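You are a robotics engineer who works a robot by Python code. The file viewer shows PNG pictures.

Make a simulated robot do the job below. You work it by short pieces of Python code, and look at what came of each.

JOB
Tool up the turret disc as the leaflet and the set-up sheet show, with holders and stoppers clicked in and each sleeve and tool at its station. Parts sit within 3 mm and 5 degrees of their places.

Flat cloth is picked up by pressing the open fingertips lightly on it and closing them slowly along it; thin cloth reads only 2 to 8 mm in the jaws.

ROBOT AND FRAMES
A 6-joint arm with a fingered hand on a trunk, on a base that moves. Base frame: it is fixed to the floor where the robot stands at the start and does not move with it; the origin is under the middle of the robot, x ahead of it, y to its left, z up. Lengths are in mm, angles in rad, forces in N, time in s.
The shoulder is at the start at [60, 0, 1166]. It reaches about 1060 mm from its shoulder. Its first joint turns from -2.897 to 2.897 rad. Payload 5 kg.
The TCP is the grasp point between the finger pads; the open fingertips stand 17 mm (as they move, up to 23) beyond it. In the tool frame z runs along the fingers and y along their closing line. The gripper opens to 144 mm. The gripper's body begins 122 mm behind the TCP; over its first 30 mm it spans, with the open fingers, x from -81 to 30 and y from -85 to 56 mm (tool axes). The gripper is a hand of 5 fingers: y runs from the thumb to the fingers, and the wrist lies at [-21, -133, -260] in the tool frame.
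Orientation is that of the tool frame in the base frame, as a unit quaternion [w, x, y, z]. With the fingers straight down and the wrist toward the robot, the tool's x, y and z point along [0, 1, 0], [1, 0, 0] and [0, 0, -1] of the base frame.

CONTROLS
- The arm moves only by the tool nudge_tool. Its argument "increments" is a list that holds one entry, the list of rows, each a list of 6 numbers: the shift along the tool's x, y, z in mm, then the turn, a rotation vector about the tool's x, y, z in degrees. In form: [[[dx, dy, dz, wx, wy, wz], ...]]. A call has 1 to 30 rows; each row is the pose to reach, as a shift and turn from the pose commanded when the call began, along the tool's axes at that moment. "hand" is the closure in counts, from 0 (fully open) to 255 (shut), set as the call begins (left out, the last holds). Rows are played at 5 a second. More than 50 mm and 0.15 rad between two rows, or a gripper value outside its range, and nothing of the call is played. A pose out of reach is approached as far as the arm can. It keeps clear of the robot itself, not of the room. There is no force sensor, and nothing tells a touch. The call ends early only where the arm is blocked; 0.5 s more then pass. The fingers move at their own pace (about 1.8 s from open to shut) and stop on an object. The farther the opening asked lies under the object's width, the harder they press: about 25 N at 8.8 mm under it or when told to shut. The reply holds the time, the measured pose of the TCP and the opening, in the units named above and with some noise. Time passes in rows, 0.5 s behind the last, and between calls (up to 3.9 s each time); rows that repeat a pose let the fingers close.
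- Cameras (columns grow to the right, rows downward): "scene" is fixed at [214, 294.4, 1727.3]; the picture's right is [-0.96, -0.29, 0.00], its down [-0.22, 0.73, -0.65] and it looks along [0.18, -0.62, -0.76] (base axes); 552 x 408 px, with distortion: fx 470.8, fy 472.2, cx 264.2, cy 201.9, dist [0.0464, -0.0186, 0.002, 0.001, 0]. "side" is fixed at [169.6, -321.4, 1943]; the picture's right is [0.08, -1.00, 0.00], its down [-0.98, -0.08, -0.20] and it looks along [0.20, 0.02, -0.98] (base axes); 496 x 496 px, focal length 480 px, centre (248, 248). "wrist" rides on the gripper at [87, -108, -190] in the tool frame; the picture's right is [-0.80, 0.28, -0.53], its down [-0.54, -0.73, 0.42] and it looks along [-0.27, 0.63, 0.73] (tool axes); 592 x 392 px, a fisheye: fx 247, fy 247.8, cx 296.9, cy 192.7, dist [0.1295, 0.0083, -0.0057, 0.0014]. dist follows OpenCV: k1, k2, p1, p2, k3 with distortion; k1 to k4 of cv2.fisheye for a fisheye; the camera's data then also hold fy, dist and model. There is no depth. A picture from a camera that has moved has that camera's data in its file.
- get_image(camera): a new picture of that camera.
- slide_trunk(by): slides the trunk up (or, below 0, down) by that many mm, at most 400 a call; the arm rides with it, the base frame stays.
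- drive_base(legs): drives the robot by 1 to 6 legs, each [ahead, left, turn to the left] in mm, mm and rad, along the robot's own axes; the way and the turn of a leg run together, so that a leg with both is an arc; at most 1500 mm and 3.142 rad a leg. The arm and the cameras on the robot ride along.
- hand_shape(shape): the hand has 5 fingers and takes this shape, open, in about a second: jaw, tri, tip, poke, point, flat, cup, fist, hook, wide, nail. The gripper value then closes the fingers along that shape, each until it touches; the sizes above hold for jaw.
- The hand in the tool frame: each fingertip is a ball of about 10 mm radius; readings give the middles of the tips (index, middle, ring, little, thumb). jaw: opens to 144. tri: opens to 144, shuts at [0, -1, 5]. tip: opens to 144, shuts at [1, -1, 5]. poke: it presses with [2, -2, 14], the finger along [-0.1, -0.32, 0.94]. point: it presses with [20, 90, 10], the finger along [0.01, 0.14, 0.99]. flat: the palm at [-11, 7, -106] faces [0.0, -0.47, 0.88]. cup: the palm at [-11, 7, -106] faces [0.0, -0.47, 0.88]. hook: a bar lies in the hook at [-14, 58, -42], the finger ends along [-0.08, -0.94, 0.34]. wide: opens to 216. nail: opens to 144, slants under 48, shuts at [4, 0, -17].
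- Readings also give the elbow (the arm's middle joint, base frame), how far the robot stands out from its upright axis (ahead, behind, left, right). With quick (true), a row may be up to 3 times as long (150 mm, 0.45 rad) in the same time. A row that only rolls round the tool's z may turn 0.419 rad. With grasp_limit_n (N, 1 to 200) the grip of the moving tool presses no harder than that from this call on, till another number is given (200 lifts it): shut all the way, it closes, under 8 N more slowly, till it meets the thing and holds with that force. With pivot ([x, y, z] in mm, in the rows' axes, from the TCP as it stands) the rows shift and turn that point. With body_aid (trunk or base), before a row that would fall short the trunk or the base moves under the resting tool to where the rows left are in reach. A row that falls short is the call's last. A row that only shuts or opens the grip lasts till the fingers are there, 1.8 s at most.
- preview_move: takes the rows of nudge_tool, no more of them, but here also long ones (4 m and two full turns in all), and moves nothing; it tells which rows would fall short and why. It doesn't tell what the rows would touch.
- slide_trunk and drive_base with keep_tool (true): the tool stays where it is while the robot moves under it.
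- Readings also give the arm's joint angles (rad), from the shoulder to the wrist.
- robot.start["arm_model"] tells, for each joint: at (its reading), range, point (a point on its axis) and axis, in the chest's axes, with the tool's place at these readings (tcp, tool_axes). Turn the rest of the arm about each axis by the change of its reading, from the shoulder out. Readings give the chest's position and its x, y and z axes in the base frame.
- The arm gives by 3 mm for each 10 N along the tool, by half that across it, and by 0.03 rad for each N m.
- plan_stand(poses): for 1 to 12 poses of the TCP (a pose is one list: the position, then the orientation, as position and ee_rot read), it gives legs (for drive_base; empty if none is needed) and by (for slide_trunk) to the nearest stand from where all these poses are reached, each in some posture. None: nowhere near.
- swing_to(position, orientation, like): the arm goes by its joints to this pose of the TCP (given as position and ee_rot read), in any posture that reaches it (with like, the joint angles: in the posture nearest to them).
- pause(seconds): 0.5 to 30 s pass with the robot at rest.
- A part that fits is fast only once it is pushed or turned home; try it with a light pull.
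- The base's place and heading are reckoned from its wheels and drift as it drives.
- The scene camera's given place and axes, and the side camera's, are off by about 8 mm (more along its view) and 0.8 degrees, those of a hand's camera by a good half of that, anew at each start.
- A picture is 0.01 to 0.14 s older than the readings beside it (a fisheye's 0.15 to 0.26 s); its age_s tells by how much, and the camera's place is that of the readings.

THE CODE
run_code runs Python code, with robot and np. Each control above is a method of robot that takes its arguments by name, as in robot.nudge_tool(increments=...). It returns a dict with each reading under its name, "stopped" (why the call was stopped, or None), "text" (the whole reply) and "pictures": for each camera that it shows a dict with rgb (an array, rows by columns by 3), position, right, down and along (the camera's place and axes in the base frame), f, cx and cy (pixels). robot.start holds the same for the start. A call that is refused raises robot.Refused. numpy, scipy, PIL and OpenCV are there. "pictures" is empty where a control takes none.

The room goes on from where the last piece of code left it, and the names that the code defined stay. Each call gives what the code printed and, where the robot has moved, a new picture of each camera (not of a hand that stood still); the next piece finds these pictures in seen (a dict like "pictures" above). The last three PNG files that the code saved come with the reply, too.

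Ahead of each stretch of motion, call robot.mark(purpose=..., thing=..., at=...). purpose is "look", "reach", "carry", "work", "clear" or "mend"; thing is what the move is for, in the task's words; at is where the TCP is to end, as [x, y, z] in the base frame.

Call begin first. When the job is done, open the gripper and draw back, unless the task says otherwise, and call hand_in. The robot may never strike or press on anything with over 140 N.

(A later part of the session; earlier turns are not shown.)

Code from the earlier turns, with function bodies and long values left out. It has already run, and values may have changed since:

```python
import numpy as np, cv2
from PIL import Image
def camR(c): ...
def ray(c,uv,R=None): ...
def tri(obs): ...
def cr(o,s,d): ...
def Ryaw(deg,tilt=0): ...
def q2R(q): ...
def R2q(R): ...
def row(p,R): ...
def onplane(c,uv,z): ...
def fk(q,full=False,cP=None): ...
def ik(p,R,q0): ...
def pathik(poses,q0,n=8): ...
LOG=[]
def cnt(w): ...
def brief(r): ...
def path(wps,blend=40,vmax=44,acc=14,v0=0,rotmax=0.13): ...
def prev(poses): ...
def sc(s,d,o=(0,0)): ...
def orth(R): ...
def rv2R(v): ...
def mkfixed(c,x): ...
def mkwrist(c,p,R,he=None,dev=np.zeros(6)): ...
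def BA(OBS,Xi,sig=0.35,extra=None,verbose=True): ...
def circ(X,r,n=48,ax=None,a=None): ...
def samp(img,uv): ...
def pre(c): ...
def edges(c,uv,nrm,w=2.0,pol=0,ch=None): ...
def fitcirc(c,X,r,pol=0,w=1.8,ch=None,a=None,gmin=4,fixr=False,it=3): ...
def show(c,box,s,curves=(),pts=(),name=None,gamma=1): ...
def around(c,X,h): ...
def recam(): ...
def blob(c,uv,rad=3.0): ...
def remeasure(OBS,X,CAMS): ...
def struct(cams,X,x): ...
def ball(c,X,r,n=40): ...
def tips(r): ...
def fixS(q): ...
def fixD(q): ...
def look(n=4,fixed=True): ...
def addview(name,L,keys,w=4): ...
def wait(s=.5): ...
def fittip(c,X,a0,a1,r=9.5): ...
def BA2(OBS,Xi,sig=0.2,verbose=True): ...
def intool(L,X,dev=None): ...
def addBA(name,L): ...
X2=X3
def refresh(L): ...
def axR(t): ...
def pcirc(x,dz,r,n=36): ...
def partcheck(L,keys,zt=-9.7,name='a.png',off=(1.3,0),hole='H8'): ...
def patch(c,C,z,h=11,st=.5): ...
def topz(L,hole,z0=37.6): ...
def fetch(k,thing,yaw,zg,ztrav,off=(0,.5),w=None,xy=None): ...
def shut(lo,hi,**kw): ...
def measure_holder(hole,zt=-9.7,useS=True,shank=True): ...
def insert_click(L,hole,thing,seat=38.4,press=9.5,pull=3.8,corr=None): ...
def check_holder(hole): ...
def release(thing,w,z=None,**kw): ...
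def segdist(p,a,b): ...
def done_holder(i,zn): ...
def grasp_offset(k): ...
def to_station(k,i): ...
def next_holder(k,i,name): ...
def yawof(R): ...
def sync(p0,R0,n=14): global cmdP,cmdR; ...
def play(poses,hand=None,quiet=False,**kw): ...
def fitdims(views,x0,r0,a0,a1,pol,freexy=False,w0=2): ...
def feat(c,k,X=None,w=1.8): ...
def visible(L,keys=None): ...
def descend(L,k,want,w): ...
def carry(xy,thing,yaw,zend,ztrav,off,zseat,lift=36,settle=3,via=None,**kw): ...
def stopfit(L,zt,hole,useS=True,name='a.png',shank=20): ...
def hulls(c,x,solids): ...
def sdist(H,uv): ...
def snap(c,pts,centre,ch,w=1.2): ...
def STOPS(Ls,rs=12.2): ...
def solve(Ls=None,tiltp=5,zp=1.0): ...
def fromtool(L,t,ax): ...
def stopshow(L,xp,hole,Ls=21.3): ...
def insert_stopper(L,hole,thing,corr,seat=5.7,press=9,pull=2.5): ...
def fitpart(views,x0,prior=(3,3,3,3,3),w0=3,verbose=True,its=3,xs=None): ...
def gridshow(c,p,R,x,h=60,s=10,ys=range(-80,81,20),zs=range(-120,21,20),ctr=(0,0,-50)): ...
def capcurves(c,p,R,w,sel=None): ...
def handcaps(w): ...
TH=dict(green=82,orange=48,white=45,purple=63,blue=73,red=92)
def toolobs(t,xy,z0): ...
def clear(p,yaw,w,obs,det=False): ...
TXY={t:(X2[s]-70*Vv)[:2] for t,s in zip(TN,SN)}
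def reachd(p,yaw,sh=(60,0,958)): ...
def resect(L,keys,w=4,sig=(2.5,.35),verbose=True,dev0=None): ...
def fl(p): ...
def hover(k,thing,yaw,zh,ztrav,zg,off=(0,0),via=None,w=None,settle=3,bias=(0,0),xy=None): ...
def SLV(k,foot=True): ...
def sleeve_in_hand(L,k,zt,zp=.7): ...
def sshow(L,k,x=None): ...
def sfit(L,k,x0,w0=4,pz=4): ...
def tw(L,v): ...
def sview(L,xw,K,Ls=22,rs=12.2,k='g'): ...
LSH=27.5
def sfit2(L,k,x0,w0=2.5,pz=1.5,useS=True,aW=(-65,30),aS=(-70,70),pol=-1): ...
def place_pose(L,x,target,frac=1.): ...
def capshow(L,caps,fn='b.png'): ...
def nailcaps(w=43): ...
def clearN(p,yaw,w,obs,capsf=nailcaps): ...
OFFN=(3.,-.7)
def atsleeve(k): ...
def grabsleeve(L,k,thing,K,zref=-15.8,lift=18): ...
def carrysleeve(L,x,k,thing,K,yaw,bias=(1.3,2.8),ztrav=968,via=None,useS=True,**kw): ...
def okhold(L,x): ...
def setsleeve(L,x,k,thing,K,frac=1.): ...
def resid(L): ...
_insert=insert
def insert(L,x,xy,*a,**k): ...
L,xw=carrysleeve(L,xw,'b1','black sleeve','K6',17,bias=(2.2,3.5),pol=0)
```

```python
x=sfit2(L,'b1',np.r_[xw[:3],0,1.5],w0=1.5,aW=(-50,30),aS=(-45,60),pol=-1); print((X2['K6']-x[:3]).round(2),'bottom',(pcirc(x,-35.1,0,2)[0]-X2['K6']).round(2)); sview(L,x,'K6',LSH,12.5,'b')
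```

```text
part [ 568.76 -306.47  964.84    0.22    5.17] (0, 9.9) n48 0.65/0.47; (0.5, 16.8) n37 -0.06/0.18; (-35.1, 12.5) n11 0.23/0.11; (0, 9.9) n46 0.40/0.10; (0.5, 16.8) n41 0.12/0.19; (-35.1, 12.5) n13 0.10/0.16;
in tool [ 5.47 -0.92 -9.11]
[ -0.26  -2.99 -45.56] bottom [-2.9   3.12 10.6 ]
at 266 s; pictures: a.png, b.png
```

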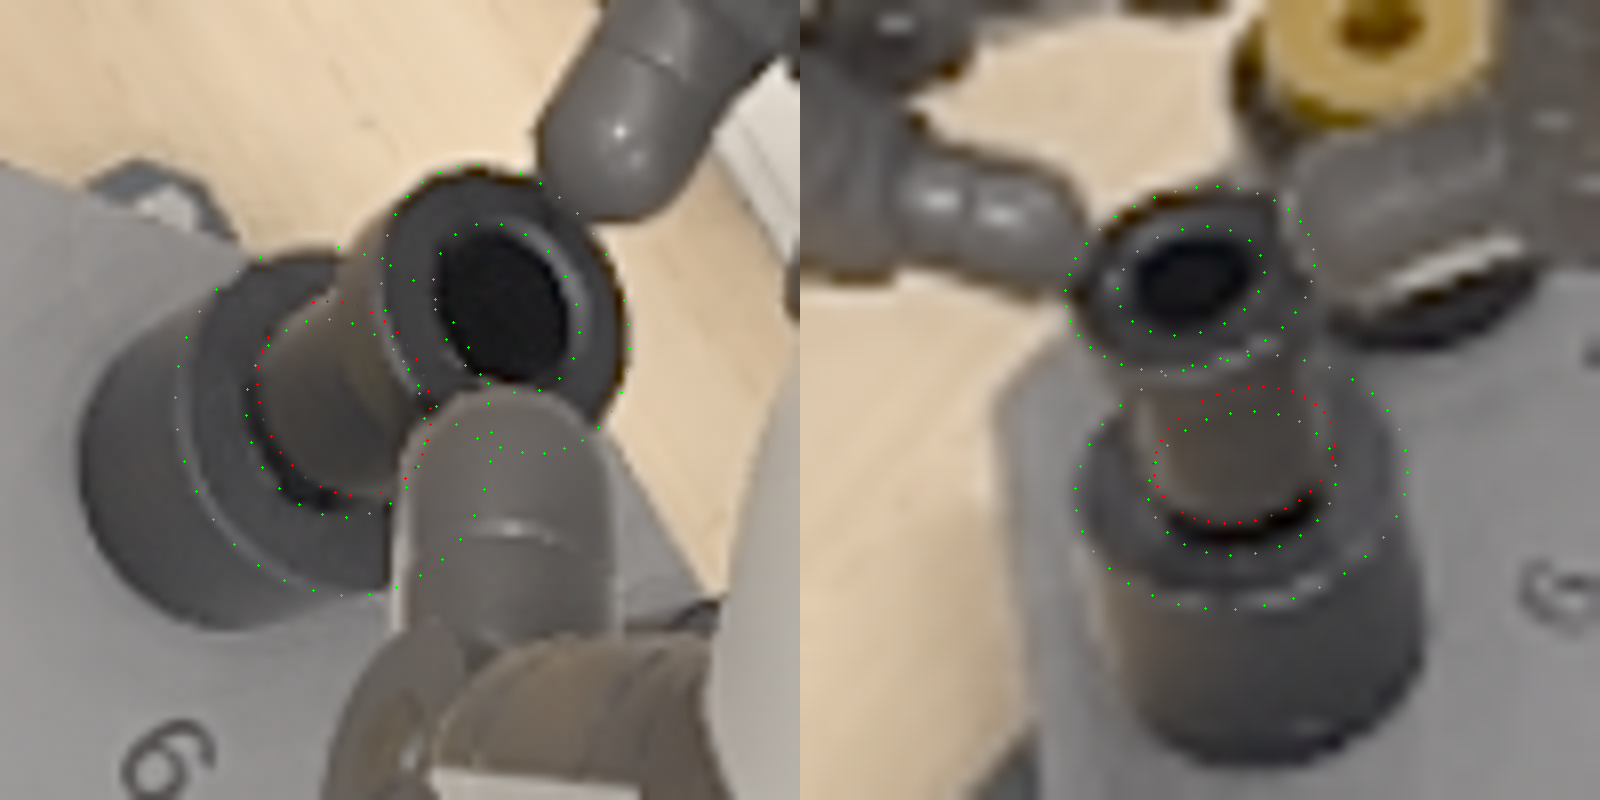

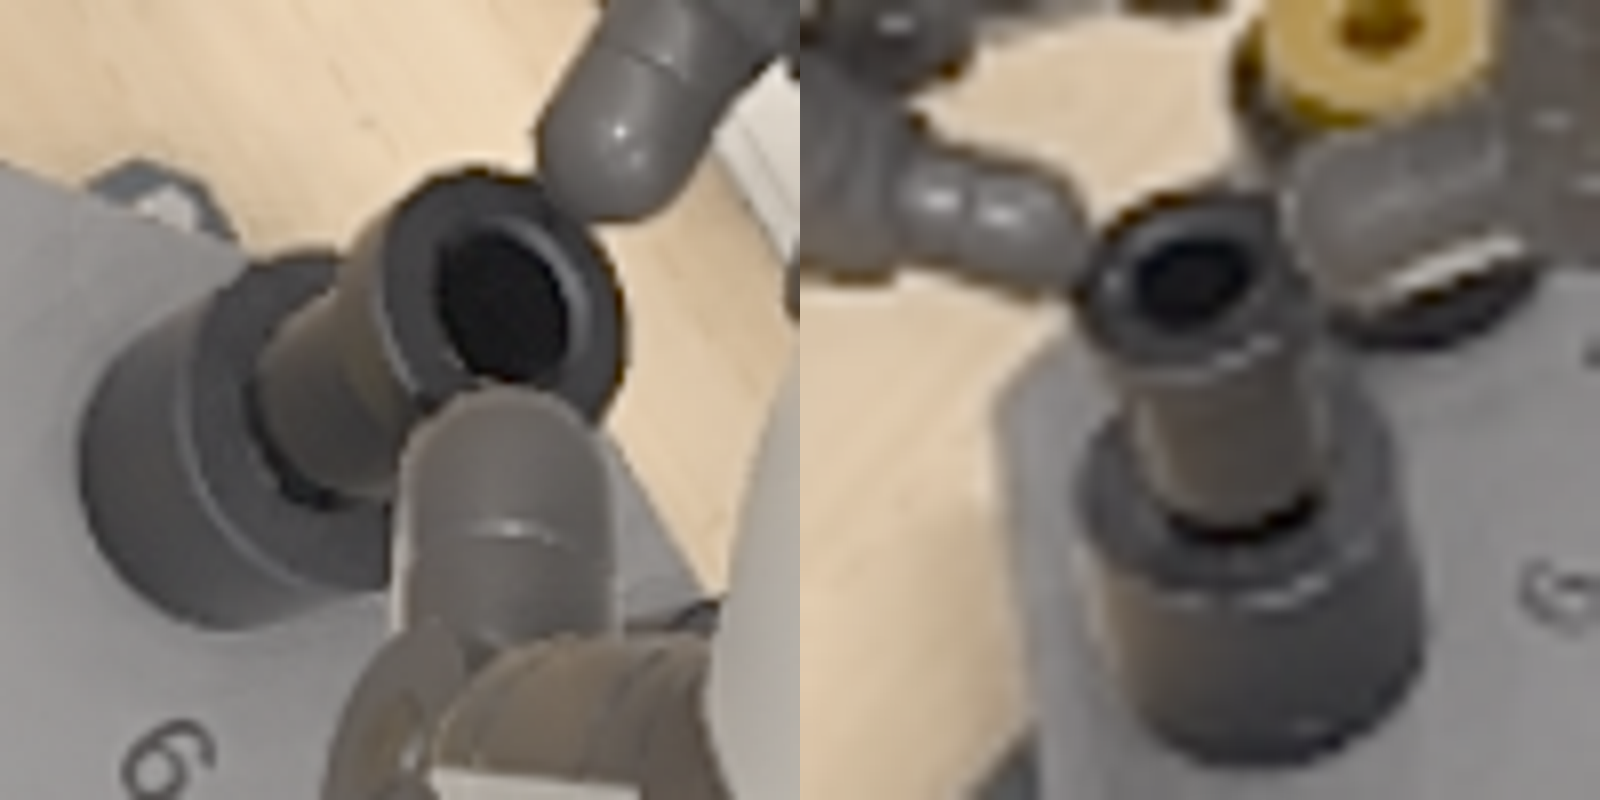

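```python
x[3:]=(0,4.4)
setsleeve(L,x,'b1','black sleeve','K6')
r=hover('b2','black sleeve',17,866,952,845.5,off=OFFN,bias=(1.3,3.3))
L=atsleeve('b2')
```

```text
hyst [-0.23  1.54]
shift [ 0.2  -1.45 -6.02] turn [-0.  -4.4 -0. ]
t 268.9 pos [573.3, -312.7, 919.7] cmd [ 569.5 -318.2  920. ] d [ 3.8  5.5 -0.3] rot err [-0.19  0.27 -0.24] w 23.1 stop None
   tips [2.6, 21.3, -15.7] [-11.6, -2.2, -83.2] [2.1, -24.9, -18.6] q [0.393, 0.093, 0.0, 1.909, 0.508, 0.777, -1.361] chest [-51.0, -193.4, 959.6]
   !! joints allow a turn about the tool's z of: [0.349, -1.571]
dev [ 2.14  3.62 -0.3  -0.18  0.1  -0.17] n 11 rms 0.13 ['TA', 'TB', 'TC', 'TD', 'TE', 'TF', 'm1', 'm4', 'm5', 'p8', 'tr']
part [ 569.09 -310.67  927.85    0.92    2.99] (0, 9.9) n48 0.27/0.31; (0.5, 16.8) n37 -0.44/0.67; (0, 9.9) n47 0.43/0.12; (0.5, 16.8) n45 -0.31/0.27;
in tool [ 4.29 -0.68 -8.35]
vs K6 [ 0.59 -1.2   8.56]
t 270.4 pos [572.6, -311.7, 918.8] cmd [ 569.5 -318.2  920. ] d [ 3.1  6.5 -1.2] rot err [-0.02  0.14 -0.08] w 42.0 stop None
   tips [1.9, 32.3, -15.8] [-12.1, -5.2, -66.8] [2.4, -33.7, -17.4] q [0.394, 0.091, 0.0, 1.911, 0.51, 0.777, -1.363] chest [-51.2, -193.4, 959.5]
   !! joints allow a turn about the tool's z of: [0.349, -1.571]
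dev [ 1.12  3.71 -0.94 -0.16  0.15 -0.16] n 11 rms 0.14 ['TA', 'TB', 'TC', 'TD', 'TE', 'TF', 'm1', 'm4', 'm5', 'p8', 'tr']
part [ 568.4  -309.74  928.63   -0.11    0.5 ] (0, 9.9) n45 0.58/0.33; (0.5, 16.8) n42 -0.19/0.17; (0, 9.9) n47 0.37/0.21; (0.5, 16.8) n41 -0.18/0.15;
in tool [ 4.96 -0.03 -9.75]
seated [ 568.4  -309.74  928.63   -0.11    0.5 ]
t 275.0 pos [324.6, -590.0, 865.2] cmd [ 322.6 -596.8  866. ] d [ 2.   6.8 -0.8] rot err [-0.07 -0.09 -0.01] w 42.3 stop None
   tips [1.9, 32.3, -15.8] [-12.1, -5.2, -66.8] [2.6, -32.9, -16.7] q [1.166, 0.229, 0.0, 1.855, 0.374, 1.302, -2.187] chest [-52.6, -194.1, 958.6]
   !! joints allow a turn about the tool's z of: [0.873, -0.873]
dev [-0.06  3.05  0.34 -0.06 -0.49  0.05] n 7 rms 0.09 ['K2', 'm0', 'm1', 'm2', 'm4', 'm5', 'p2']
part [ 322.41 -590.01  861.83   -0.02    0.03] (0, 9.9) n47 0.54/0.34; (0.5, 16.8) n45 -0.12/0.21;
sleeve moved [ 0.01  0.87 -0.01] in tool [3.69 0.91 4.51]
at 275 s; pictures: scene, wrist, side, b.png, a.png
```

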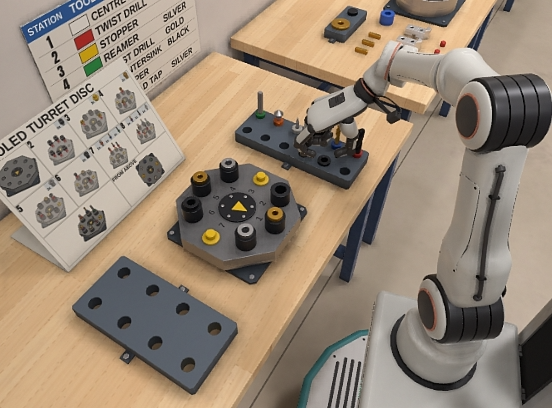

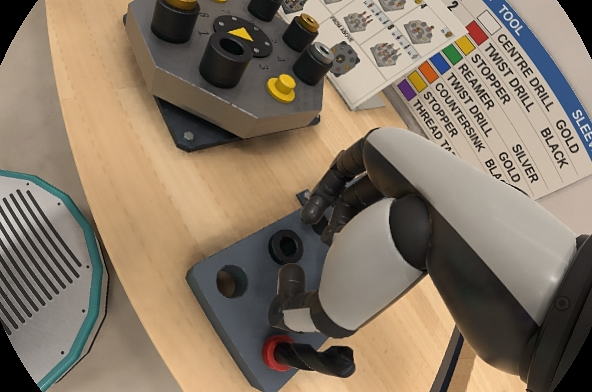

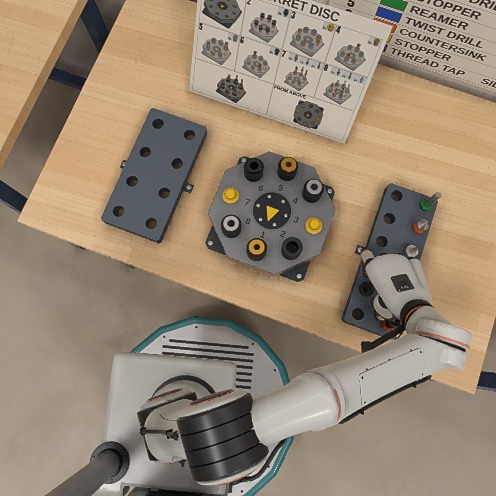

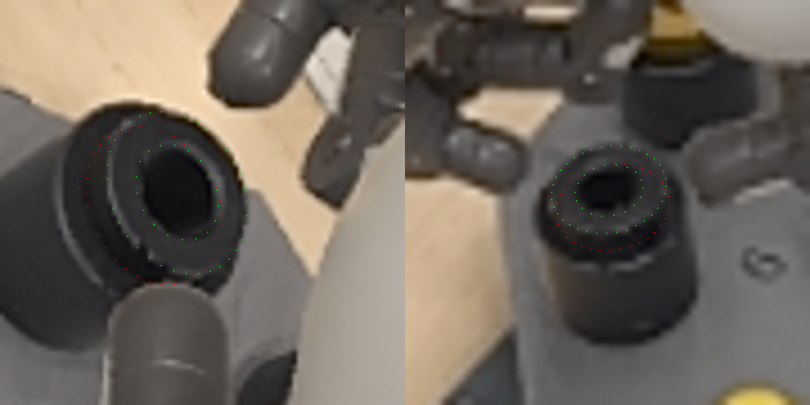

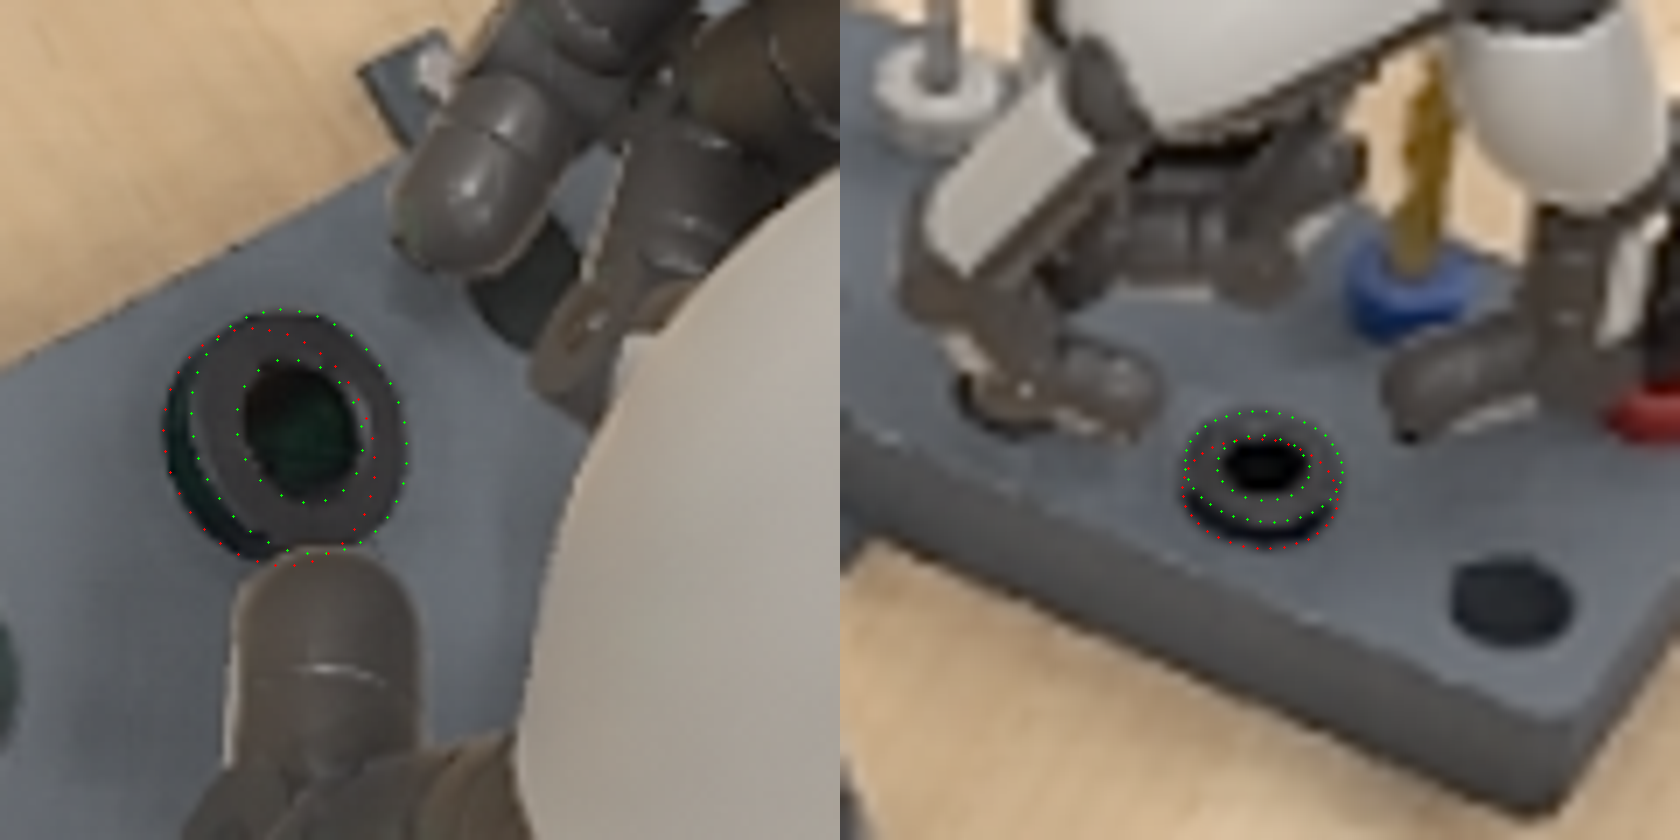

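```python
LRED=L
L,xw=grabsleeve(L,'b2','black sleeve','K2',zref=-15.0)
LRED2=L
okhold(L,xw)
L,xw=carrysleeve(L,xw,'b2','black sleeve','K2',20,bias=(1.5,3.2),aW=(-50,30),aS=(-55,60))
```

```text
move [  1.34   1.13 -19.5 ]
t 276.2 pos [328.5, -589.6, 846.4] cmd [ 324.  -595.7  846.5] d [ 4.5  6.1 -0.1] rot err [ 0.05 -0.32 -0.01] w 42.7 stop None
   tips [1.9, 32.3, -15.8] [-12.1, -5.2, -66.8] [2.6, -32.9, -16.7] q [1.161, 0.253, 0.0, 1.873, 0.405, 1.262, -2.204] chest [-52.6, -193.9, 958.8]
   !! joints allow a turn about the tool's z of: [0.873, -0.873]
t 278.5 pos [326.3, -589.3, 847.4] cmd [ 324.  -595.7  846.5] d [2.3 6.4 0.9] rot err [-0.09  0.07 -0.01] w 27.2 stop None
   tips [3.6, 20.6, -17.3] [-12.4, -4.2, -81.8] [2.2, -27.8, -19.3] q [1.161, 0.253, 0.0, 1.873, 0.401, 1.258, -2.199] chest [-52.7, -194.1, 958.6]
   !! joints allow a turn about the tool's z of: [0.873, -0.873]
t 280.0 pos [327.9, -588.5, 864.7] cmd [ 324.  -595.7  864.5] d [3.9 7.2 0.2] rot err [0.   0.   0.09] w 24.8 stop None
   tips [4.3, 20.5, -17.3] [-12.1, -3.4, -82.9] [3.1, -27.0, -16.5] q [1.157, 0.23, 0.0, 1.855, 0.374, 1.295, -2.178] chest [-52.6, -194.2, 958.6]
   !! joints allow a turn about the tool's z of: [0.873, -0.873]
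dev [ 2.11  4.63  0.18 -0.03 -0.33  0.06] n 6 rms 0.10 ['K2', 'm0', 'm1', 'm4', 'm5', 'p2']
part [ 321.66 -587.69  874.48   -3.14   -0.98] (0, 9.9) n46 0.24/0.24; (0.5, 16.8) n39 -0.22/0.22; (0, 9.9) n47 0.18/0.23; (0.5, 16.8) n41 -0.09/0.22;
in tool [ 4.53 -3.19 -9.82]
lifted [-0.75  2.32 12.64]
t 283.1 pos [399.5, -411.2, 954.3] cmd [ 394.2 -416.   956. ] d [ 5.3  4.8 -1.7] rot err [-0.13 -0.19  0.2 ] w 23.7 stop None
   tips [4.1, 20.6, -16.0] [-12.1, -3.4, -82.9] [3.5, -26.0, -16.6] q [0.803, -0.133, 0.0, 2.04, 0.344, 1.239, -1.794] chest [-52.9, -194.0, 956.8]
   !! joints allow a turn about the tool's z of: [0.698, -1.047]
dev [ 2.46  2.98 -0.07 -0.26 -0.21  0.15] n 12 rms 0.12 ['TA', 'TB', 'TC', 'TD', 'TE', 'TF', 'm0', 'm3', 'm4', 'm5', 'p2', 'p8']
part [ 393.35 -409.15  965.38   -2.34    1.29] (0, 9.9) n48 0.62/0.28; (0.5, 16.8) n39 0.06/0.28; (-35.1, 12.5) n11 0.17/0.12; (0, 9.9) n46 0.15/0.15; (0.5, 16.8) n40 0.00/0.21; (-35.1, 12.5) n14 0.02/0.13;
in tool [ 4.72 -1.78 -9.47]
to K2 [ -2.18  -0.48 -46.09]
at 283 s; pictures: scene, wrist, side, a.png, b.png
```

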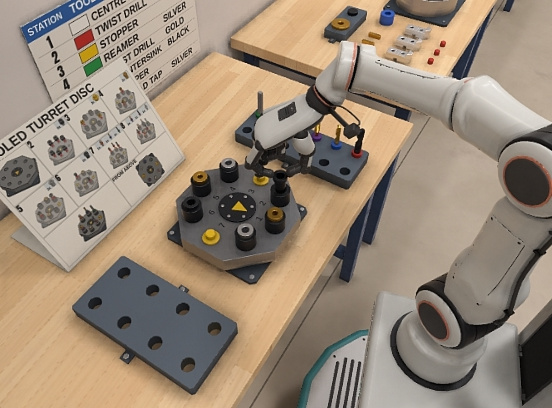

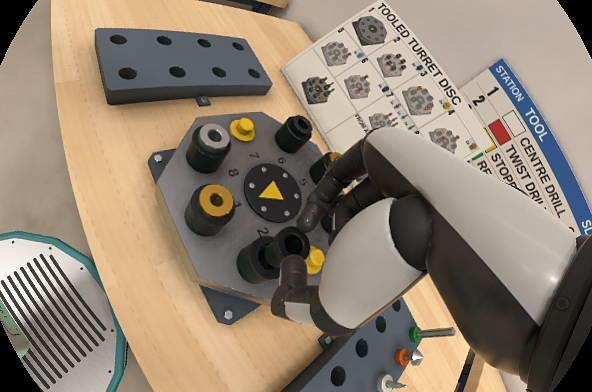

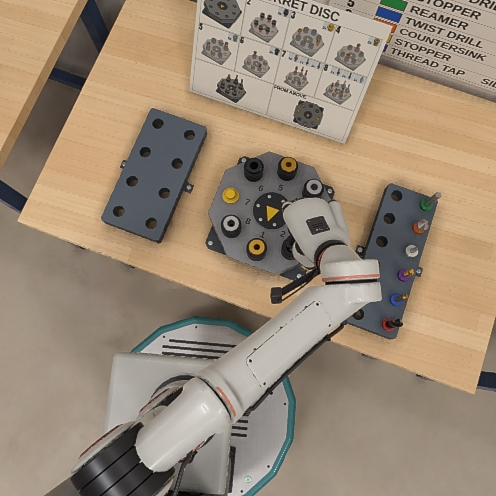

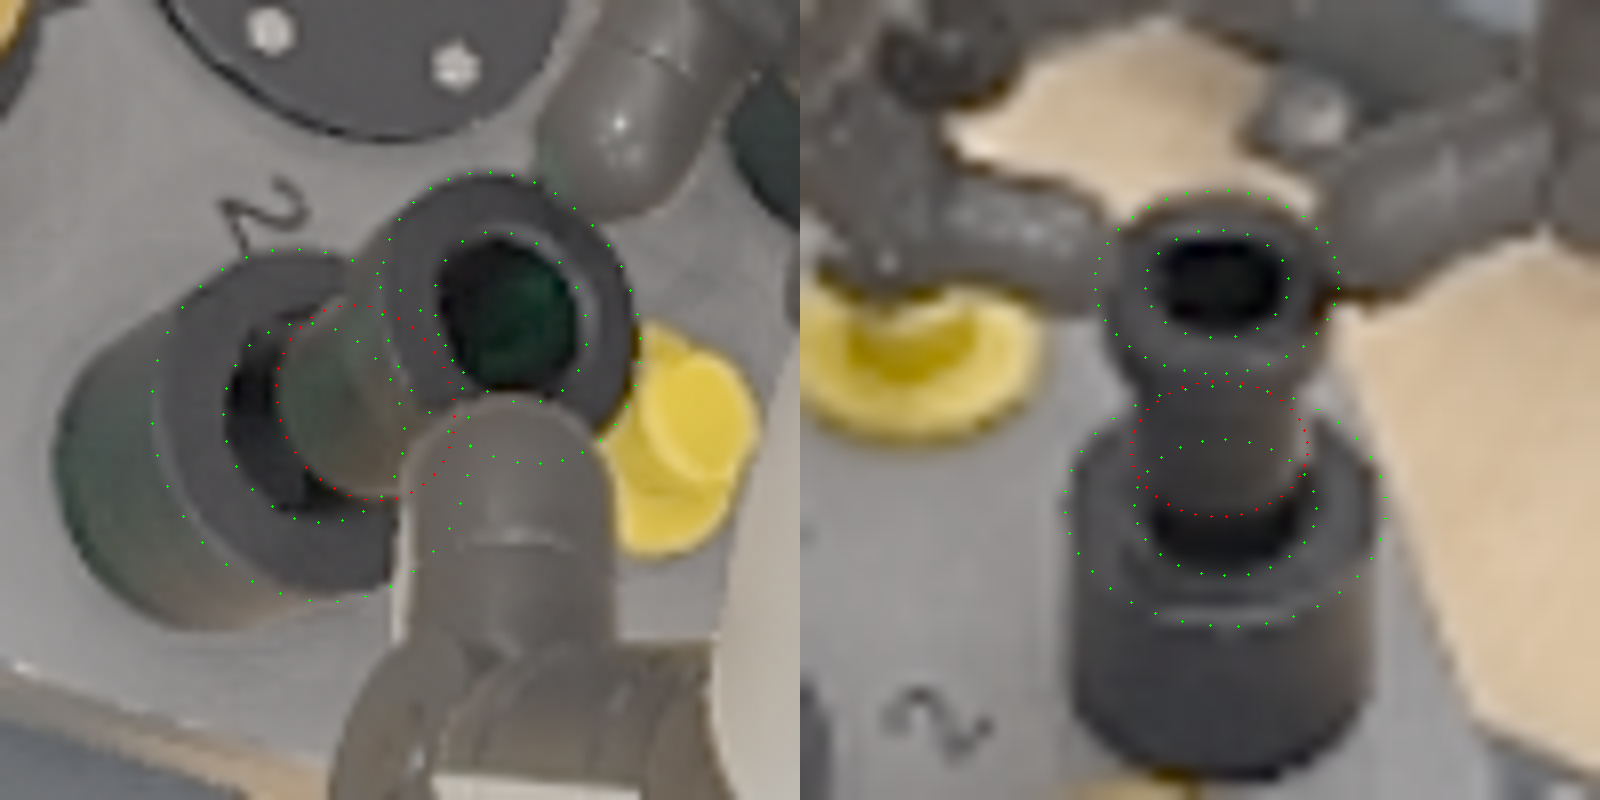

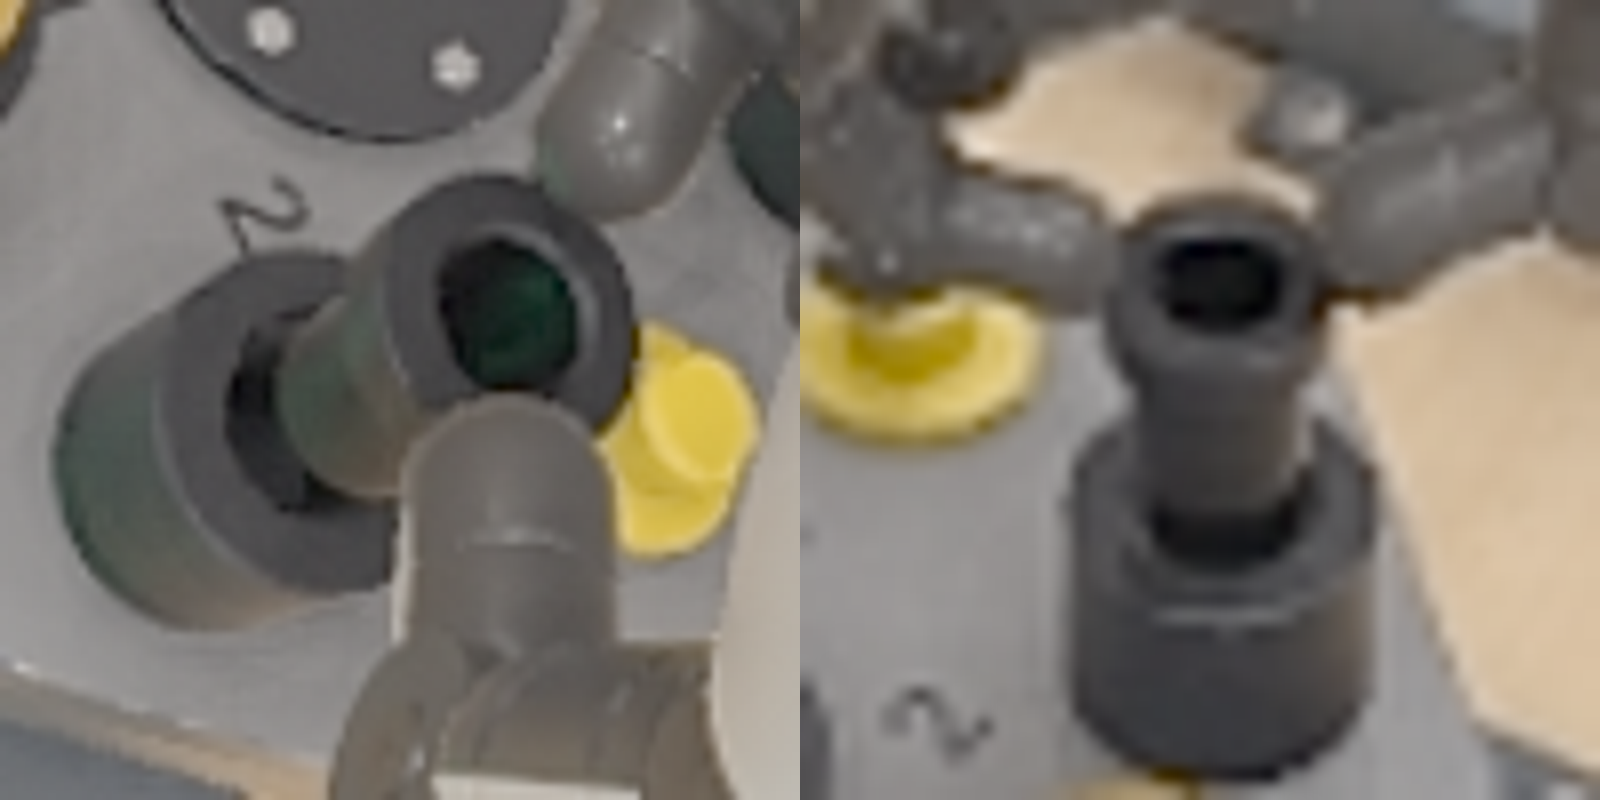

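```python
LK2=L
setsleeve(L,xw,'b2','black sleeve','K2')
L=look(6); resect(L,visible(L))
c=L['S']
Image.fromarray(show(c,(245,85,375,170),12,[],gamma=.8)).save('a.png')
a=show(LRED['Wr'],(245,320,375,392),8,[],gamma=.7); b=show(LK2['Wr'],(360,310,470,392),8,[],gamma=.7)
h=max(a.shape[0],b.shape[0]); pad=lambda i: np.pad(i,((0,h-i.shape[0]),(0,0),(0,0)))
Image.fromarray(np.hstack([pad(a),pad(b)])).save('c.png')
```

```text
hyst [ 0.64 -0.3 ]
shift [-1.33 -0.4  -6.85] turn [ 2.3 -1.3  0. ]
t 285.8 pos [395.5, -411.3, 919.7] cmd [ 392.9 -416.4  919.2] d [2.6 5.1 0.5] rot err [0.02 0.05 0.05] w 23.6 stop None
   tips [4.1, 20.6, -16.0] [-12.1, -3.4, -82.9] [3.1, -26.5, -18.0] q [0.834, -0.087, 0.0, 2.098, 0.438, 1.199, -1.885] chest [-52.8, -194.0, 956.8]
   !! joints allow a turn about the tool's z of: [0.698, -1.047]
dev [ 1.57  2.99  0.51 -0.14 -0.04  0.12] n 12 rms 0.10 ['TA', 'TB', 'TC', 'TD', 'TE', 'TF', 'm0', 'm3', 'm4', 'm5', 'p2', 'p8']
part [ 391.07 -409.66  929.04   -0.82    2.22] (0, 9.9) n46 0.41/0.31; (0.5, 16.8) n36 -0.23/0.48; (0, 9.9) n48 0.43/0.16; (0.5, 16.8) n41 -0.02/0.18;
in tool [ 4.94 -1.58 -9.31]
vs K2 [-0.11 -0.03  9.75]
t 287.4 pos [395.1, -411.5, 919.7] cmd [ 392.9 -416.4  919.2] d [2.2 4.9 0.5] rot err [0.02 0.05 0.05] w 42.2 stop None
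   tips [2.2, 31.5, -15.9] [-12.0, -4.7, -68.6] [1.7, -33.5, -18.0] q [0.836, -0.087, 0.0, 2.098, 0.436, 1.199, -1.885] chest [-52.9, -194.0, 956.8]
   !! joints allow a turn about the tool's z of: [0.698, -1.047]
dev [ 1.18  2.94  0.5  -0.16 -0.03  0.09] n 13 rms 0.13 ['TA', 'TB', 'TC', 'TD', 'TE', 'TF', 'm0', 'm3', 'm4', 'm5', 'p2', 'p8', 'tr']
part [ 390.84 -409.9   929.28    0.97    0.06] (0, 9.9) n48 0.73/0.25; (0.5, 16.8) n45 -0.16/0.13; (0, 9.9) n48 0.43/0.16; (0.5, 16.8) n44 -0.12/0.12;
in tool [ 4.71 -1.49 -9.56]
seated [ 390.84 -409.9   929.28    0.97    0.06]
dev [ 1.16  2.95  0.51 -0.16 -0.03  0.09] n 13 rms 0.13 ['TA', 'TB', 'TC', 'TD', 'TE', 'TF', 'm0', 'm3', 'm4', 'm5', 'p2', 'p8', 'tr']
at 287 s; pictures: scene, wrist, side, b.png, a.png, c.png
```

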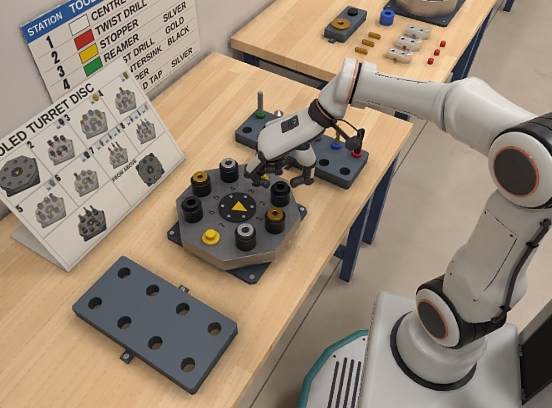

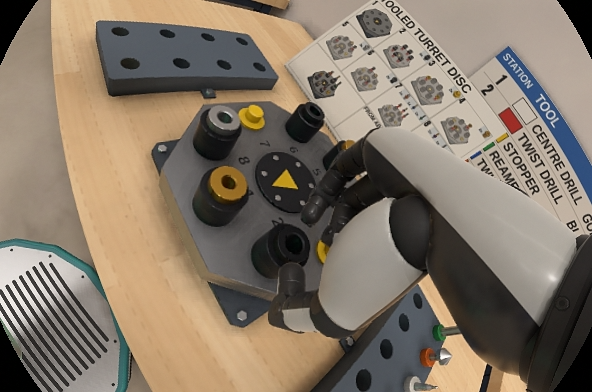

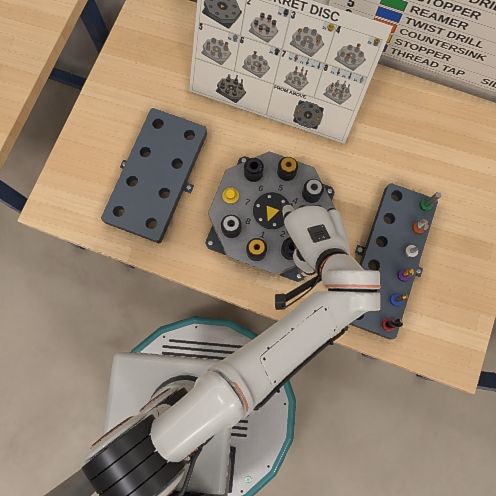

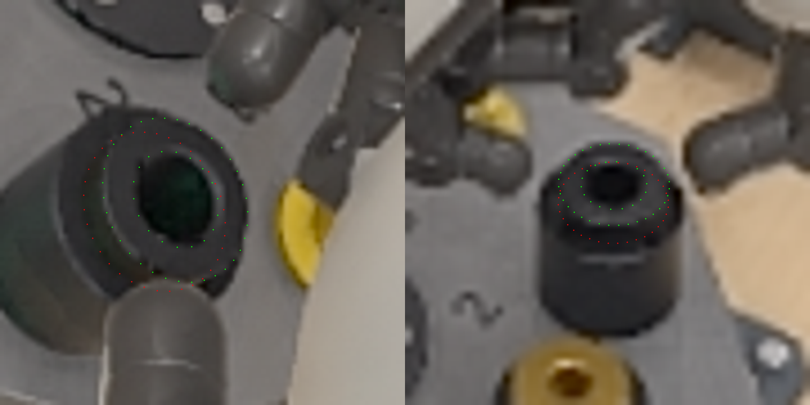

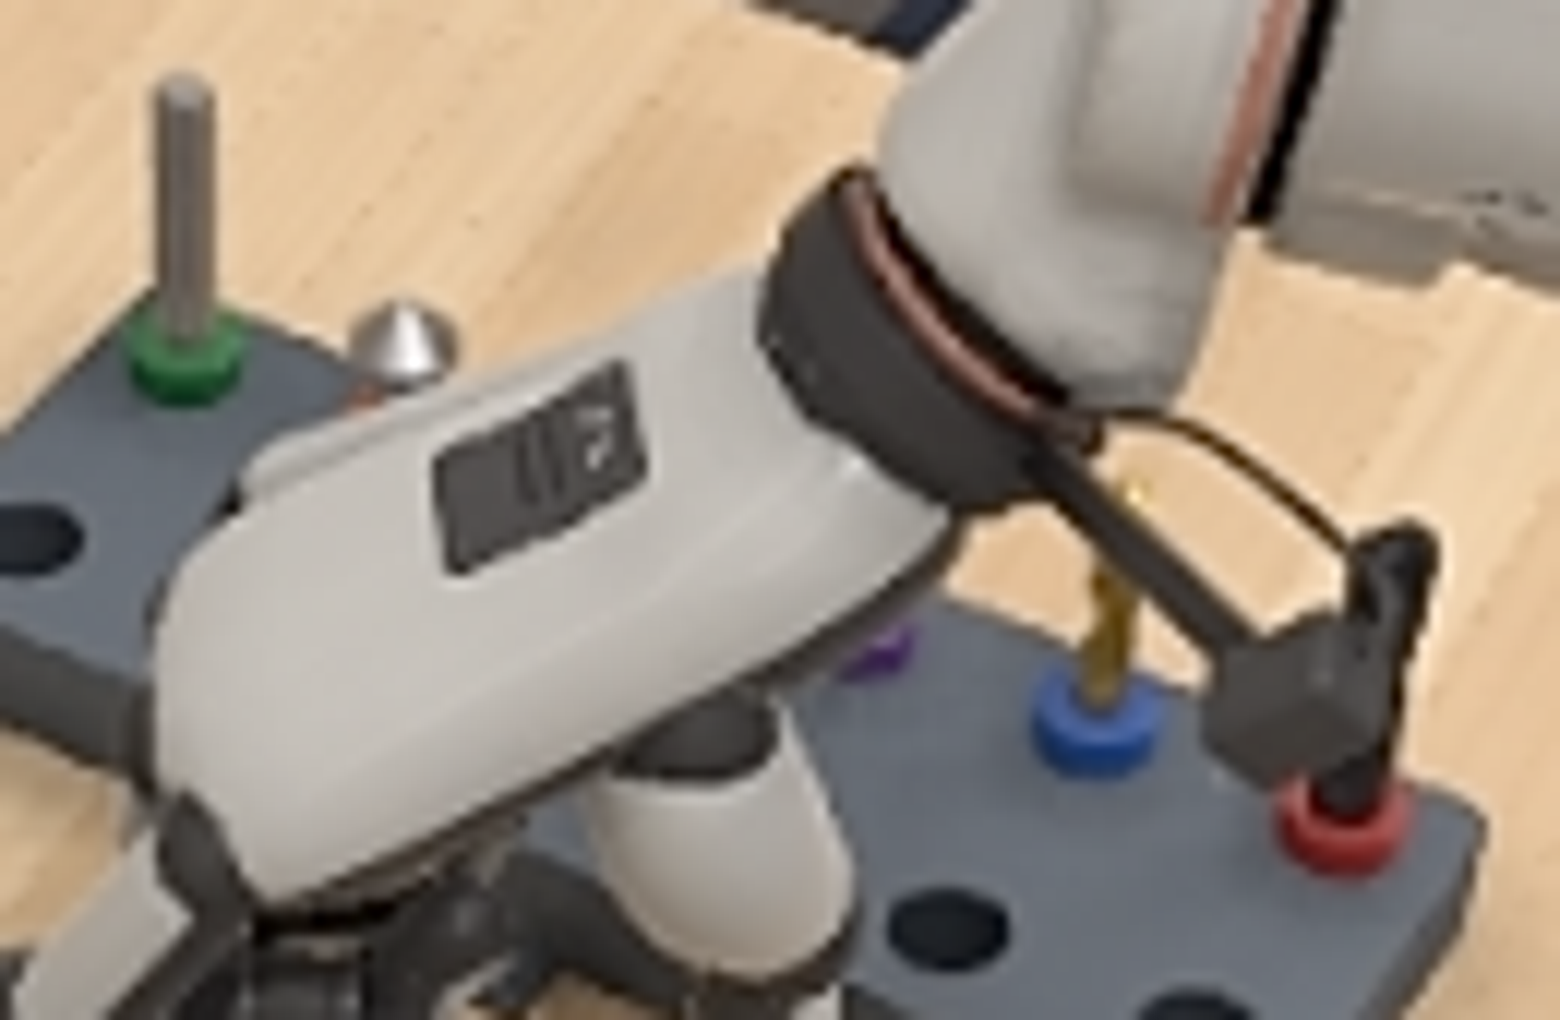

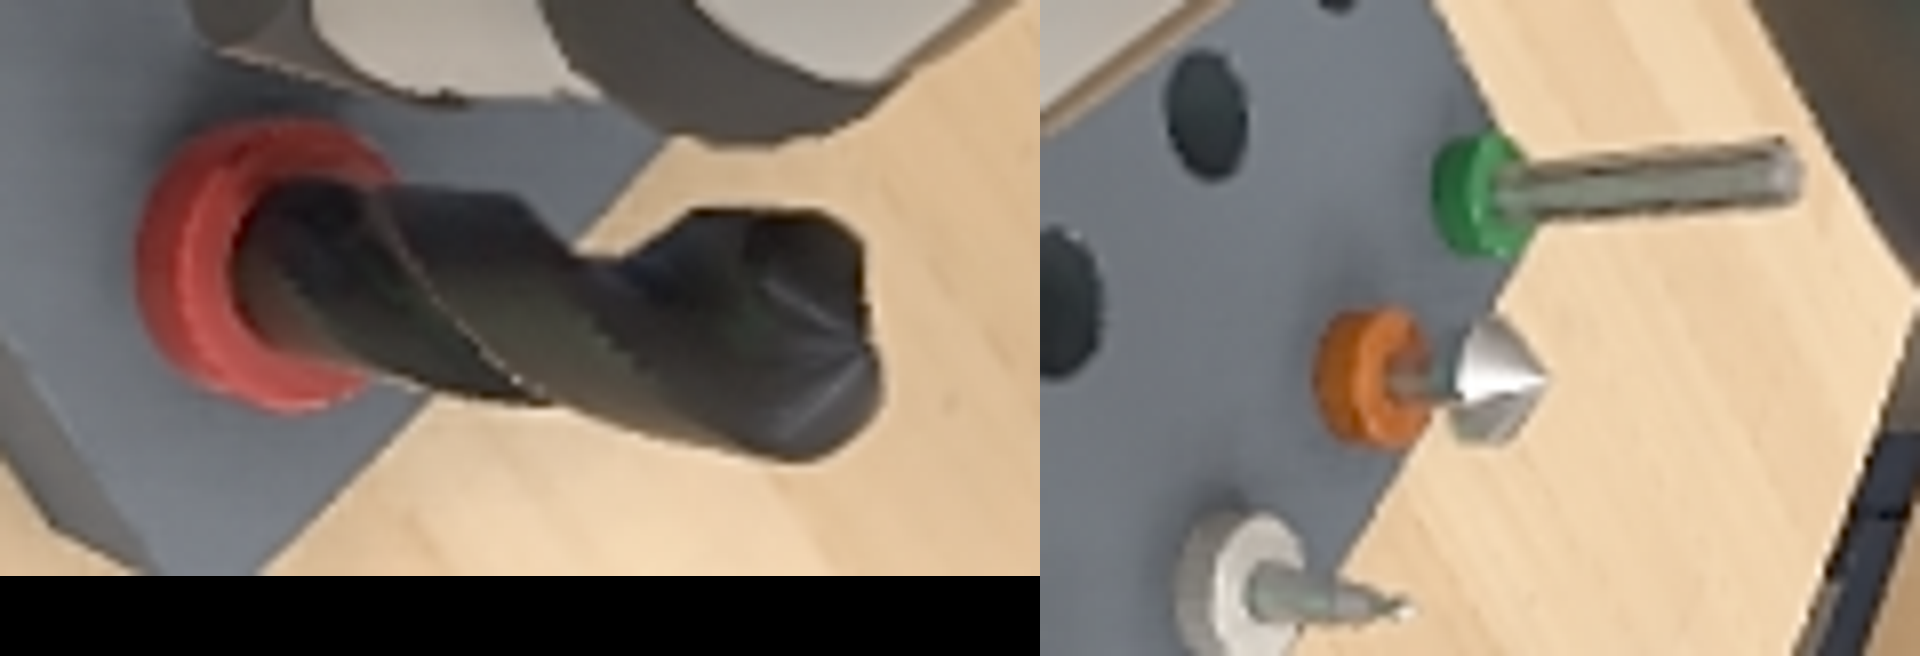

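```python
seenw=set()
for r_ in LOG:
    if r_.get('shape')=='tri':
        w=int(round(r_['gripper_width']/2))
        if w not in seenw and r_['gripper_width']<50: seenw.add(w); print(r_['gripper_width'],r_['fingertips'])
def toolview(items,fn):
    ims=[]
    for c,t,hs,z,prof in items:
        xy=TXY[t]; x=np.r_[xy,853.5,0,0]
        cv=[(pcirc(x,h,rr,20),0) if i%2 else pcirc(x,h,rr,20) for i,(h,rr) in enumerate(prof)]
        ims.append(show(c,around(c,np.r_[xy,853.5+TH[t]*.45],hs),z,cv,gamma=.7))
    h=max(i.shape[0] for i in ims); Image.fromarray(np.hstack([np.pad(i,((0,h-i.shape[0]),(0,0),(0,0))) for i in ims])).save(fn)
PROF={'red':[(0,14.5),(12,14.5),(12,9),(87,9),(92,0.1)],'green':[(0,14.5),(12,14.5),(12,7),(81,7)],'orange':[(0,14.5),(12,14.5),(12,4.5),(32,12.5),(35,12.5),(48,.1)],
 'white':[(0,14.5),(12,14.5),(12,4),(35,4),(45,.1)],'blue':[(0,14.5),(12,14.5),(12,5),(70,5),(73,.1)],'purple':[(0,14.5),(12,14.5),(12,7),(62,7)]}
toolview([(LK2['Wr'],'green',28,10,PROF['green']),(LK2['Wr'],'orange',20,14,PROF['orange']),(LK2['Wr'],'white',20,14,PROF['white'])],'a.png')
toolview([(LRED['Wr'],'red',52,6,PROF['red']),(L['S'],'blue',18,16,PROF['blue']),(L['S'],'green',18,16,PROF['green'])],'b.png')
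```

```text
37.1 [[12.4, 28.2, 5.4], [-13.4, 24.9, 5.8], [-35.2, -9.4, -86.4], [-50.7, -10.5, -95.0], [0.7, -32.8, 4.2]]
35.8 [[12.4, 28.2, 5.4], [-13.4, 24.9, 5.8], [-36.2, -6.2, -93.0], [-52.0, -7.9, -100.1], [-0.1, -30.9, 4.1]]
42.4 [[12.1, 32.1, 5.3], [-13.1, 28.9, 5.7], [-36.2, -6.2, -93.0], [-52.0, -7.9, -100.1], [0.1, -35.8, 5.2]]
34.9 [[13.5, 26.6, 5.7], [-12.5, 26.6, 5.6], [-35.2, -5.2, -92.7], [-52.3, -7.6, -100.2], [-1.4, -32.8, 4.6]]
39.0 [[13.0, 25.7, 5.5], [-12.8, 26.5, 4.7], [-34.8, -10.1, -80.4], [-50.6, -11.0, -90.0], [0.2, -33.4, 3.5]]
12.2 [[13.3, 14.0, 6.3], [-12.2, 12.2, 6.8], [-35.3, -10.5, -78.4], [-51.1, -10.1, -87.5], [-0.1, -24.5, 4.9]]
10.6 [[12.4, 14.1, 5.5], [-11.9, 11.2, 5.5], [-36.4, -6.4, -93.3], [-51.9, -8.5, -100.0], [0.7, -20.1, 3.7]]
0.2 [[11.4, 6.7, 6.4], [-12.8, 6.0, 4.7], [-36.0, -10.2, -79.5], [-50.4, -12.2, -88.4], [0.5, -8.9, 4.6]]
14.4 [[12.4, 14.9, 4.4], [-12.6, 14.2, 5.4], [-35.2, -9.7, -85.6], [-51.5, -9.5, -94.7], [0.1, -19.1, 3.7]]
47.2 [[11.7, 32.6, 5.1], [-12.0, 32.6, 4.3], [-35.2, -9.9, -78.9], [-52.6, -12.0, -88.4], [-0.2, -35.2, 3.2]]
26.0 [[11.6, 21.1, 5.2], [-11.9, 22.1, 5.0], [-35.9, -9.0, -87.8], [-50.8, -9.0, -95.2], [-0.2, -25.4, 3.6]]
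45.7 [[12.1, 32.7, 5.0], [-11.6, 32.2, 5.5], [-35.1, -10.0, -78.1], [-52.1, -11.8, -86.4], [0.6, -35.0, 3.9]]
at 287 s; pictures: a.png, b.png
```

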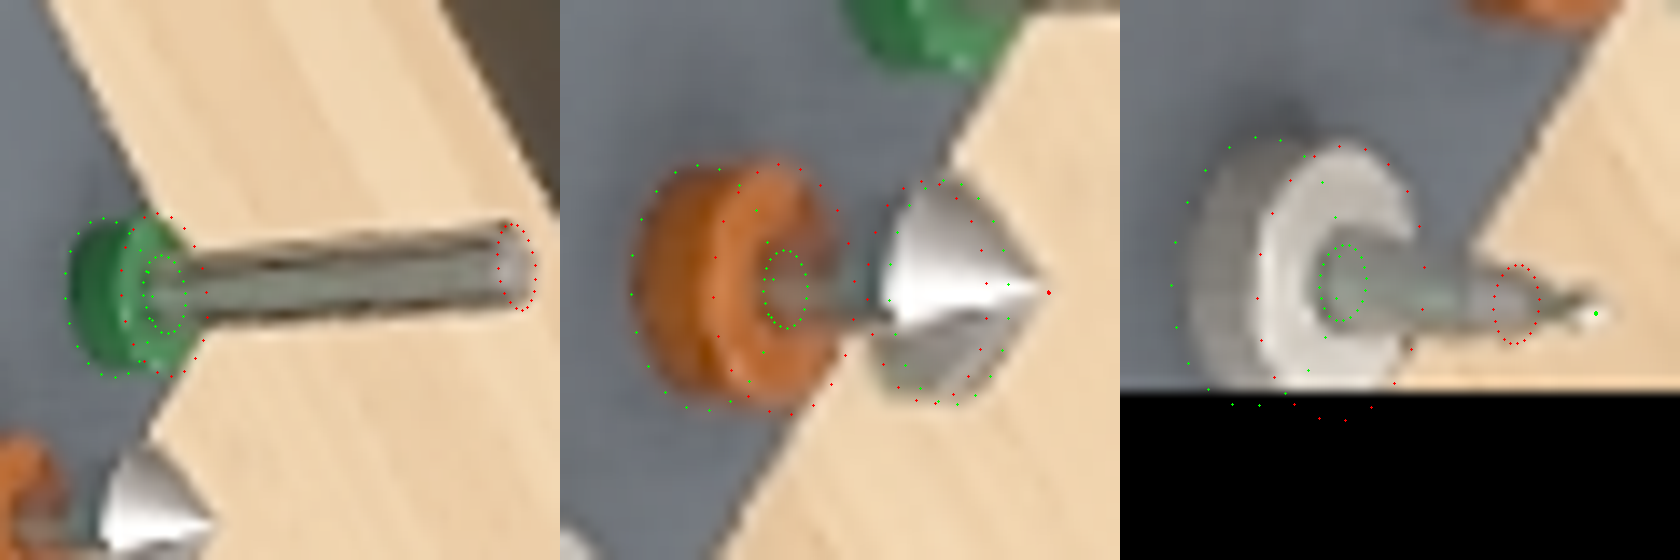

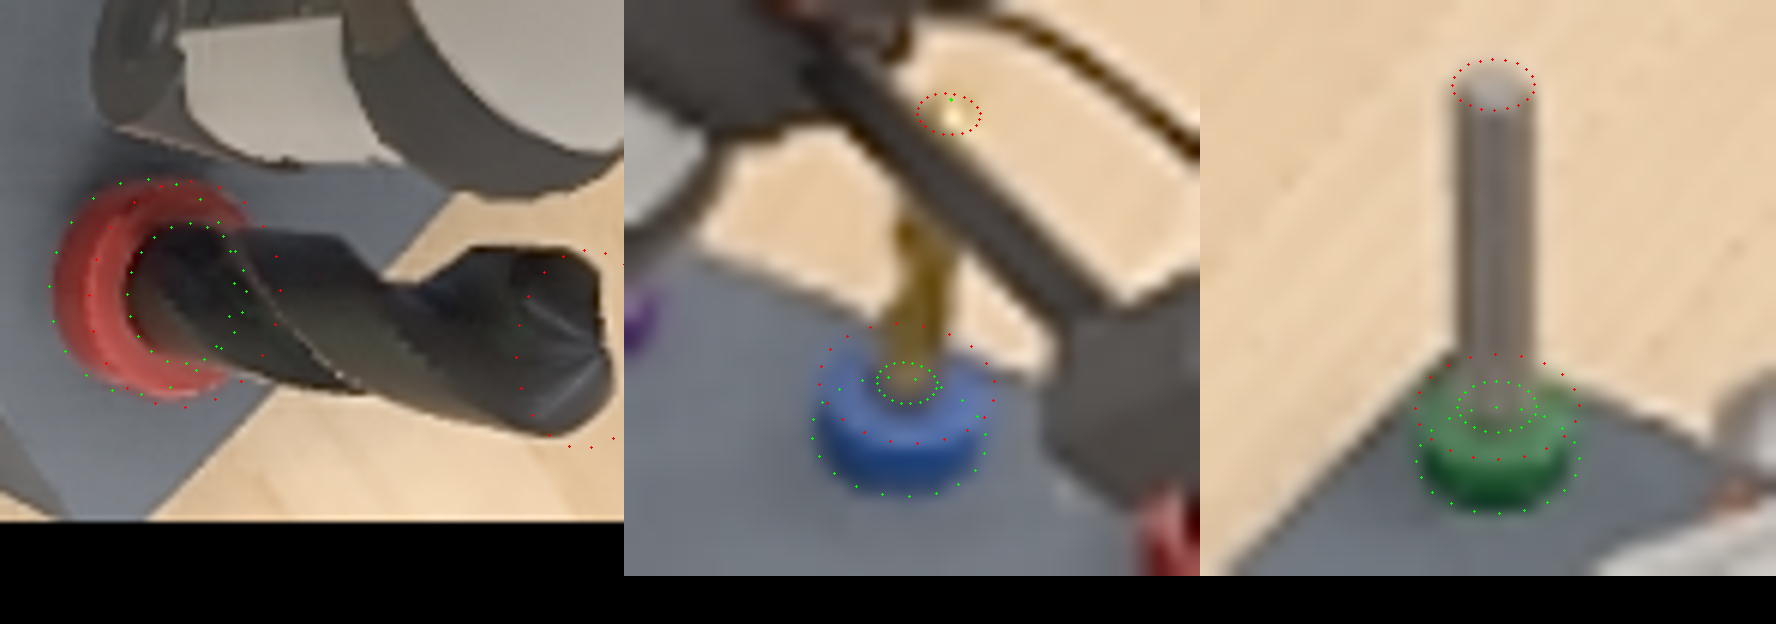

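```python
def capshow2(Ls,caps,fn,cam='S',hs=32,z=13,ctr=(0,15,-45)):
    ims=[]
    for L_ in Ls:
        c=L_[cam]; cv=[]
        for a,b,rr in caps:
            cv.append(np.array([tw(L_,p) for p in np.linspace(a,b,10)]))
            for e in (a,b):
                E=tw(L_,e); d=E-c['position']; d/=np.linalg.norm(d); u=np.cross(d,[0,0,1]); u/=np.linalg.norm(u); v=np.cross(d,u)
                an=np.linspace(0,2*np.pi,24); cv.append((E+rr*(np.cos(an)[:,None]*u+np.sin(an)[:,None]*v),0))
        ims.append(show(c,around(c,tw(L_,ctr),hs),z,cv,gamma=.5))
    Image.fromarray(np.hstack(ims)).save(fn)
capshow2([LRED,L],nailcaps()[3:6],'a.png')
capshow2([LRED,L],[],'b.png')
capshow2([LRED,LK2],nailcaps()[3:6],'c.png',cam='Wr',hs=50,z=8,ctr=(0,25,-45))
```

```text
at 287 s; pictures: a.png, b.png, c.png
```

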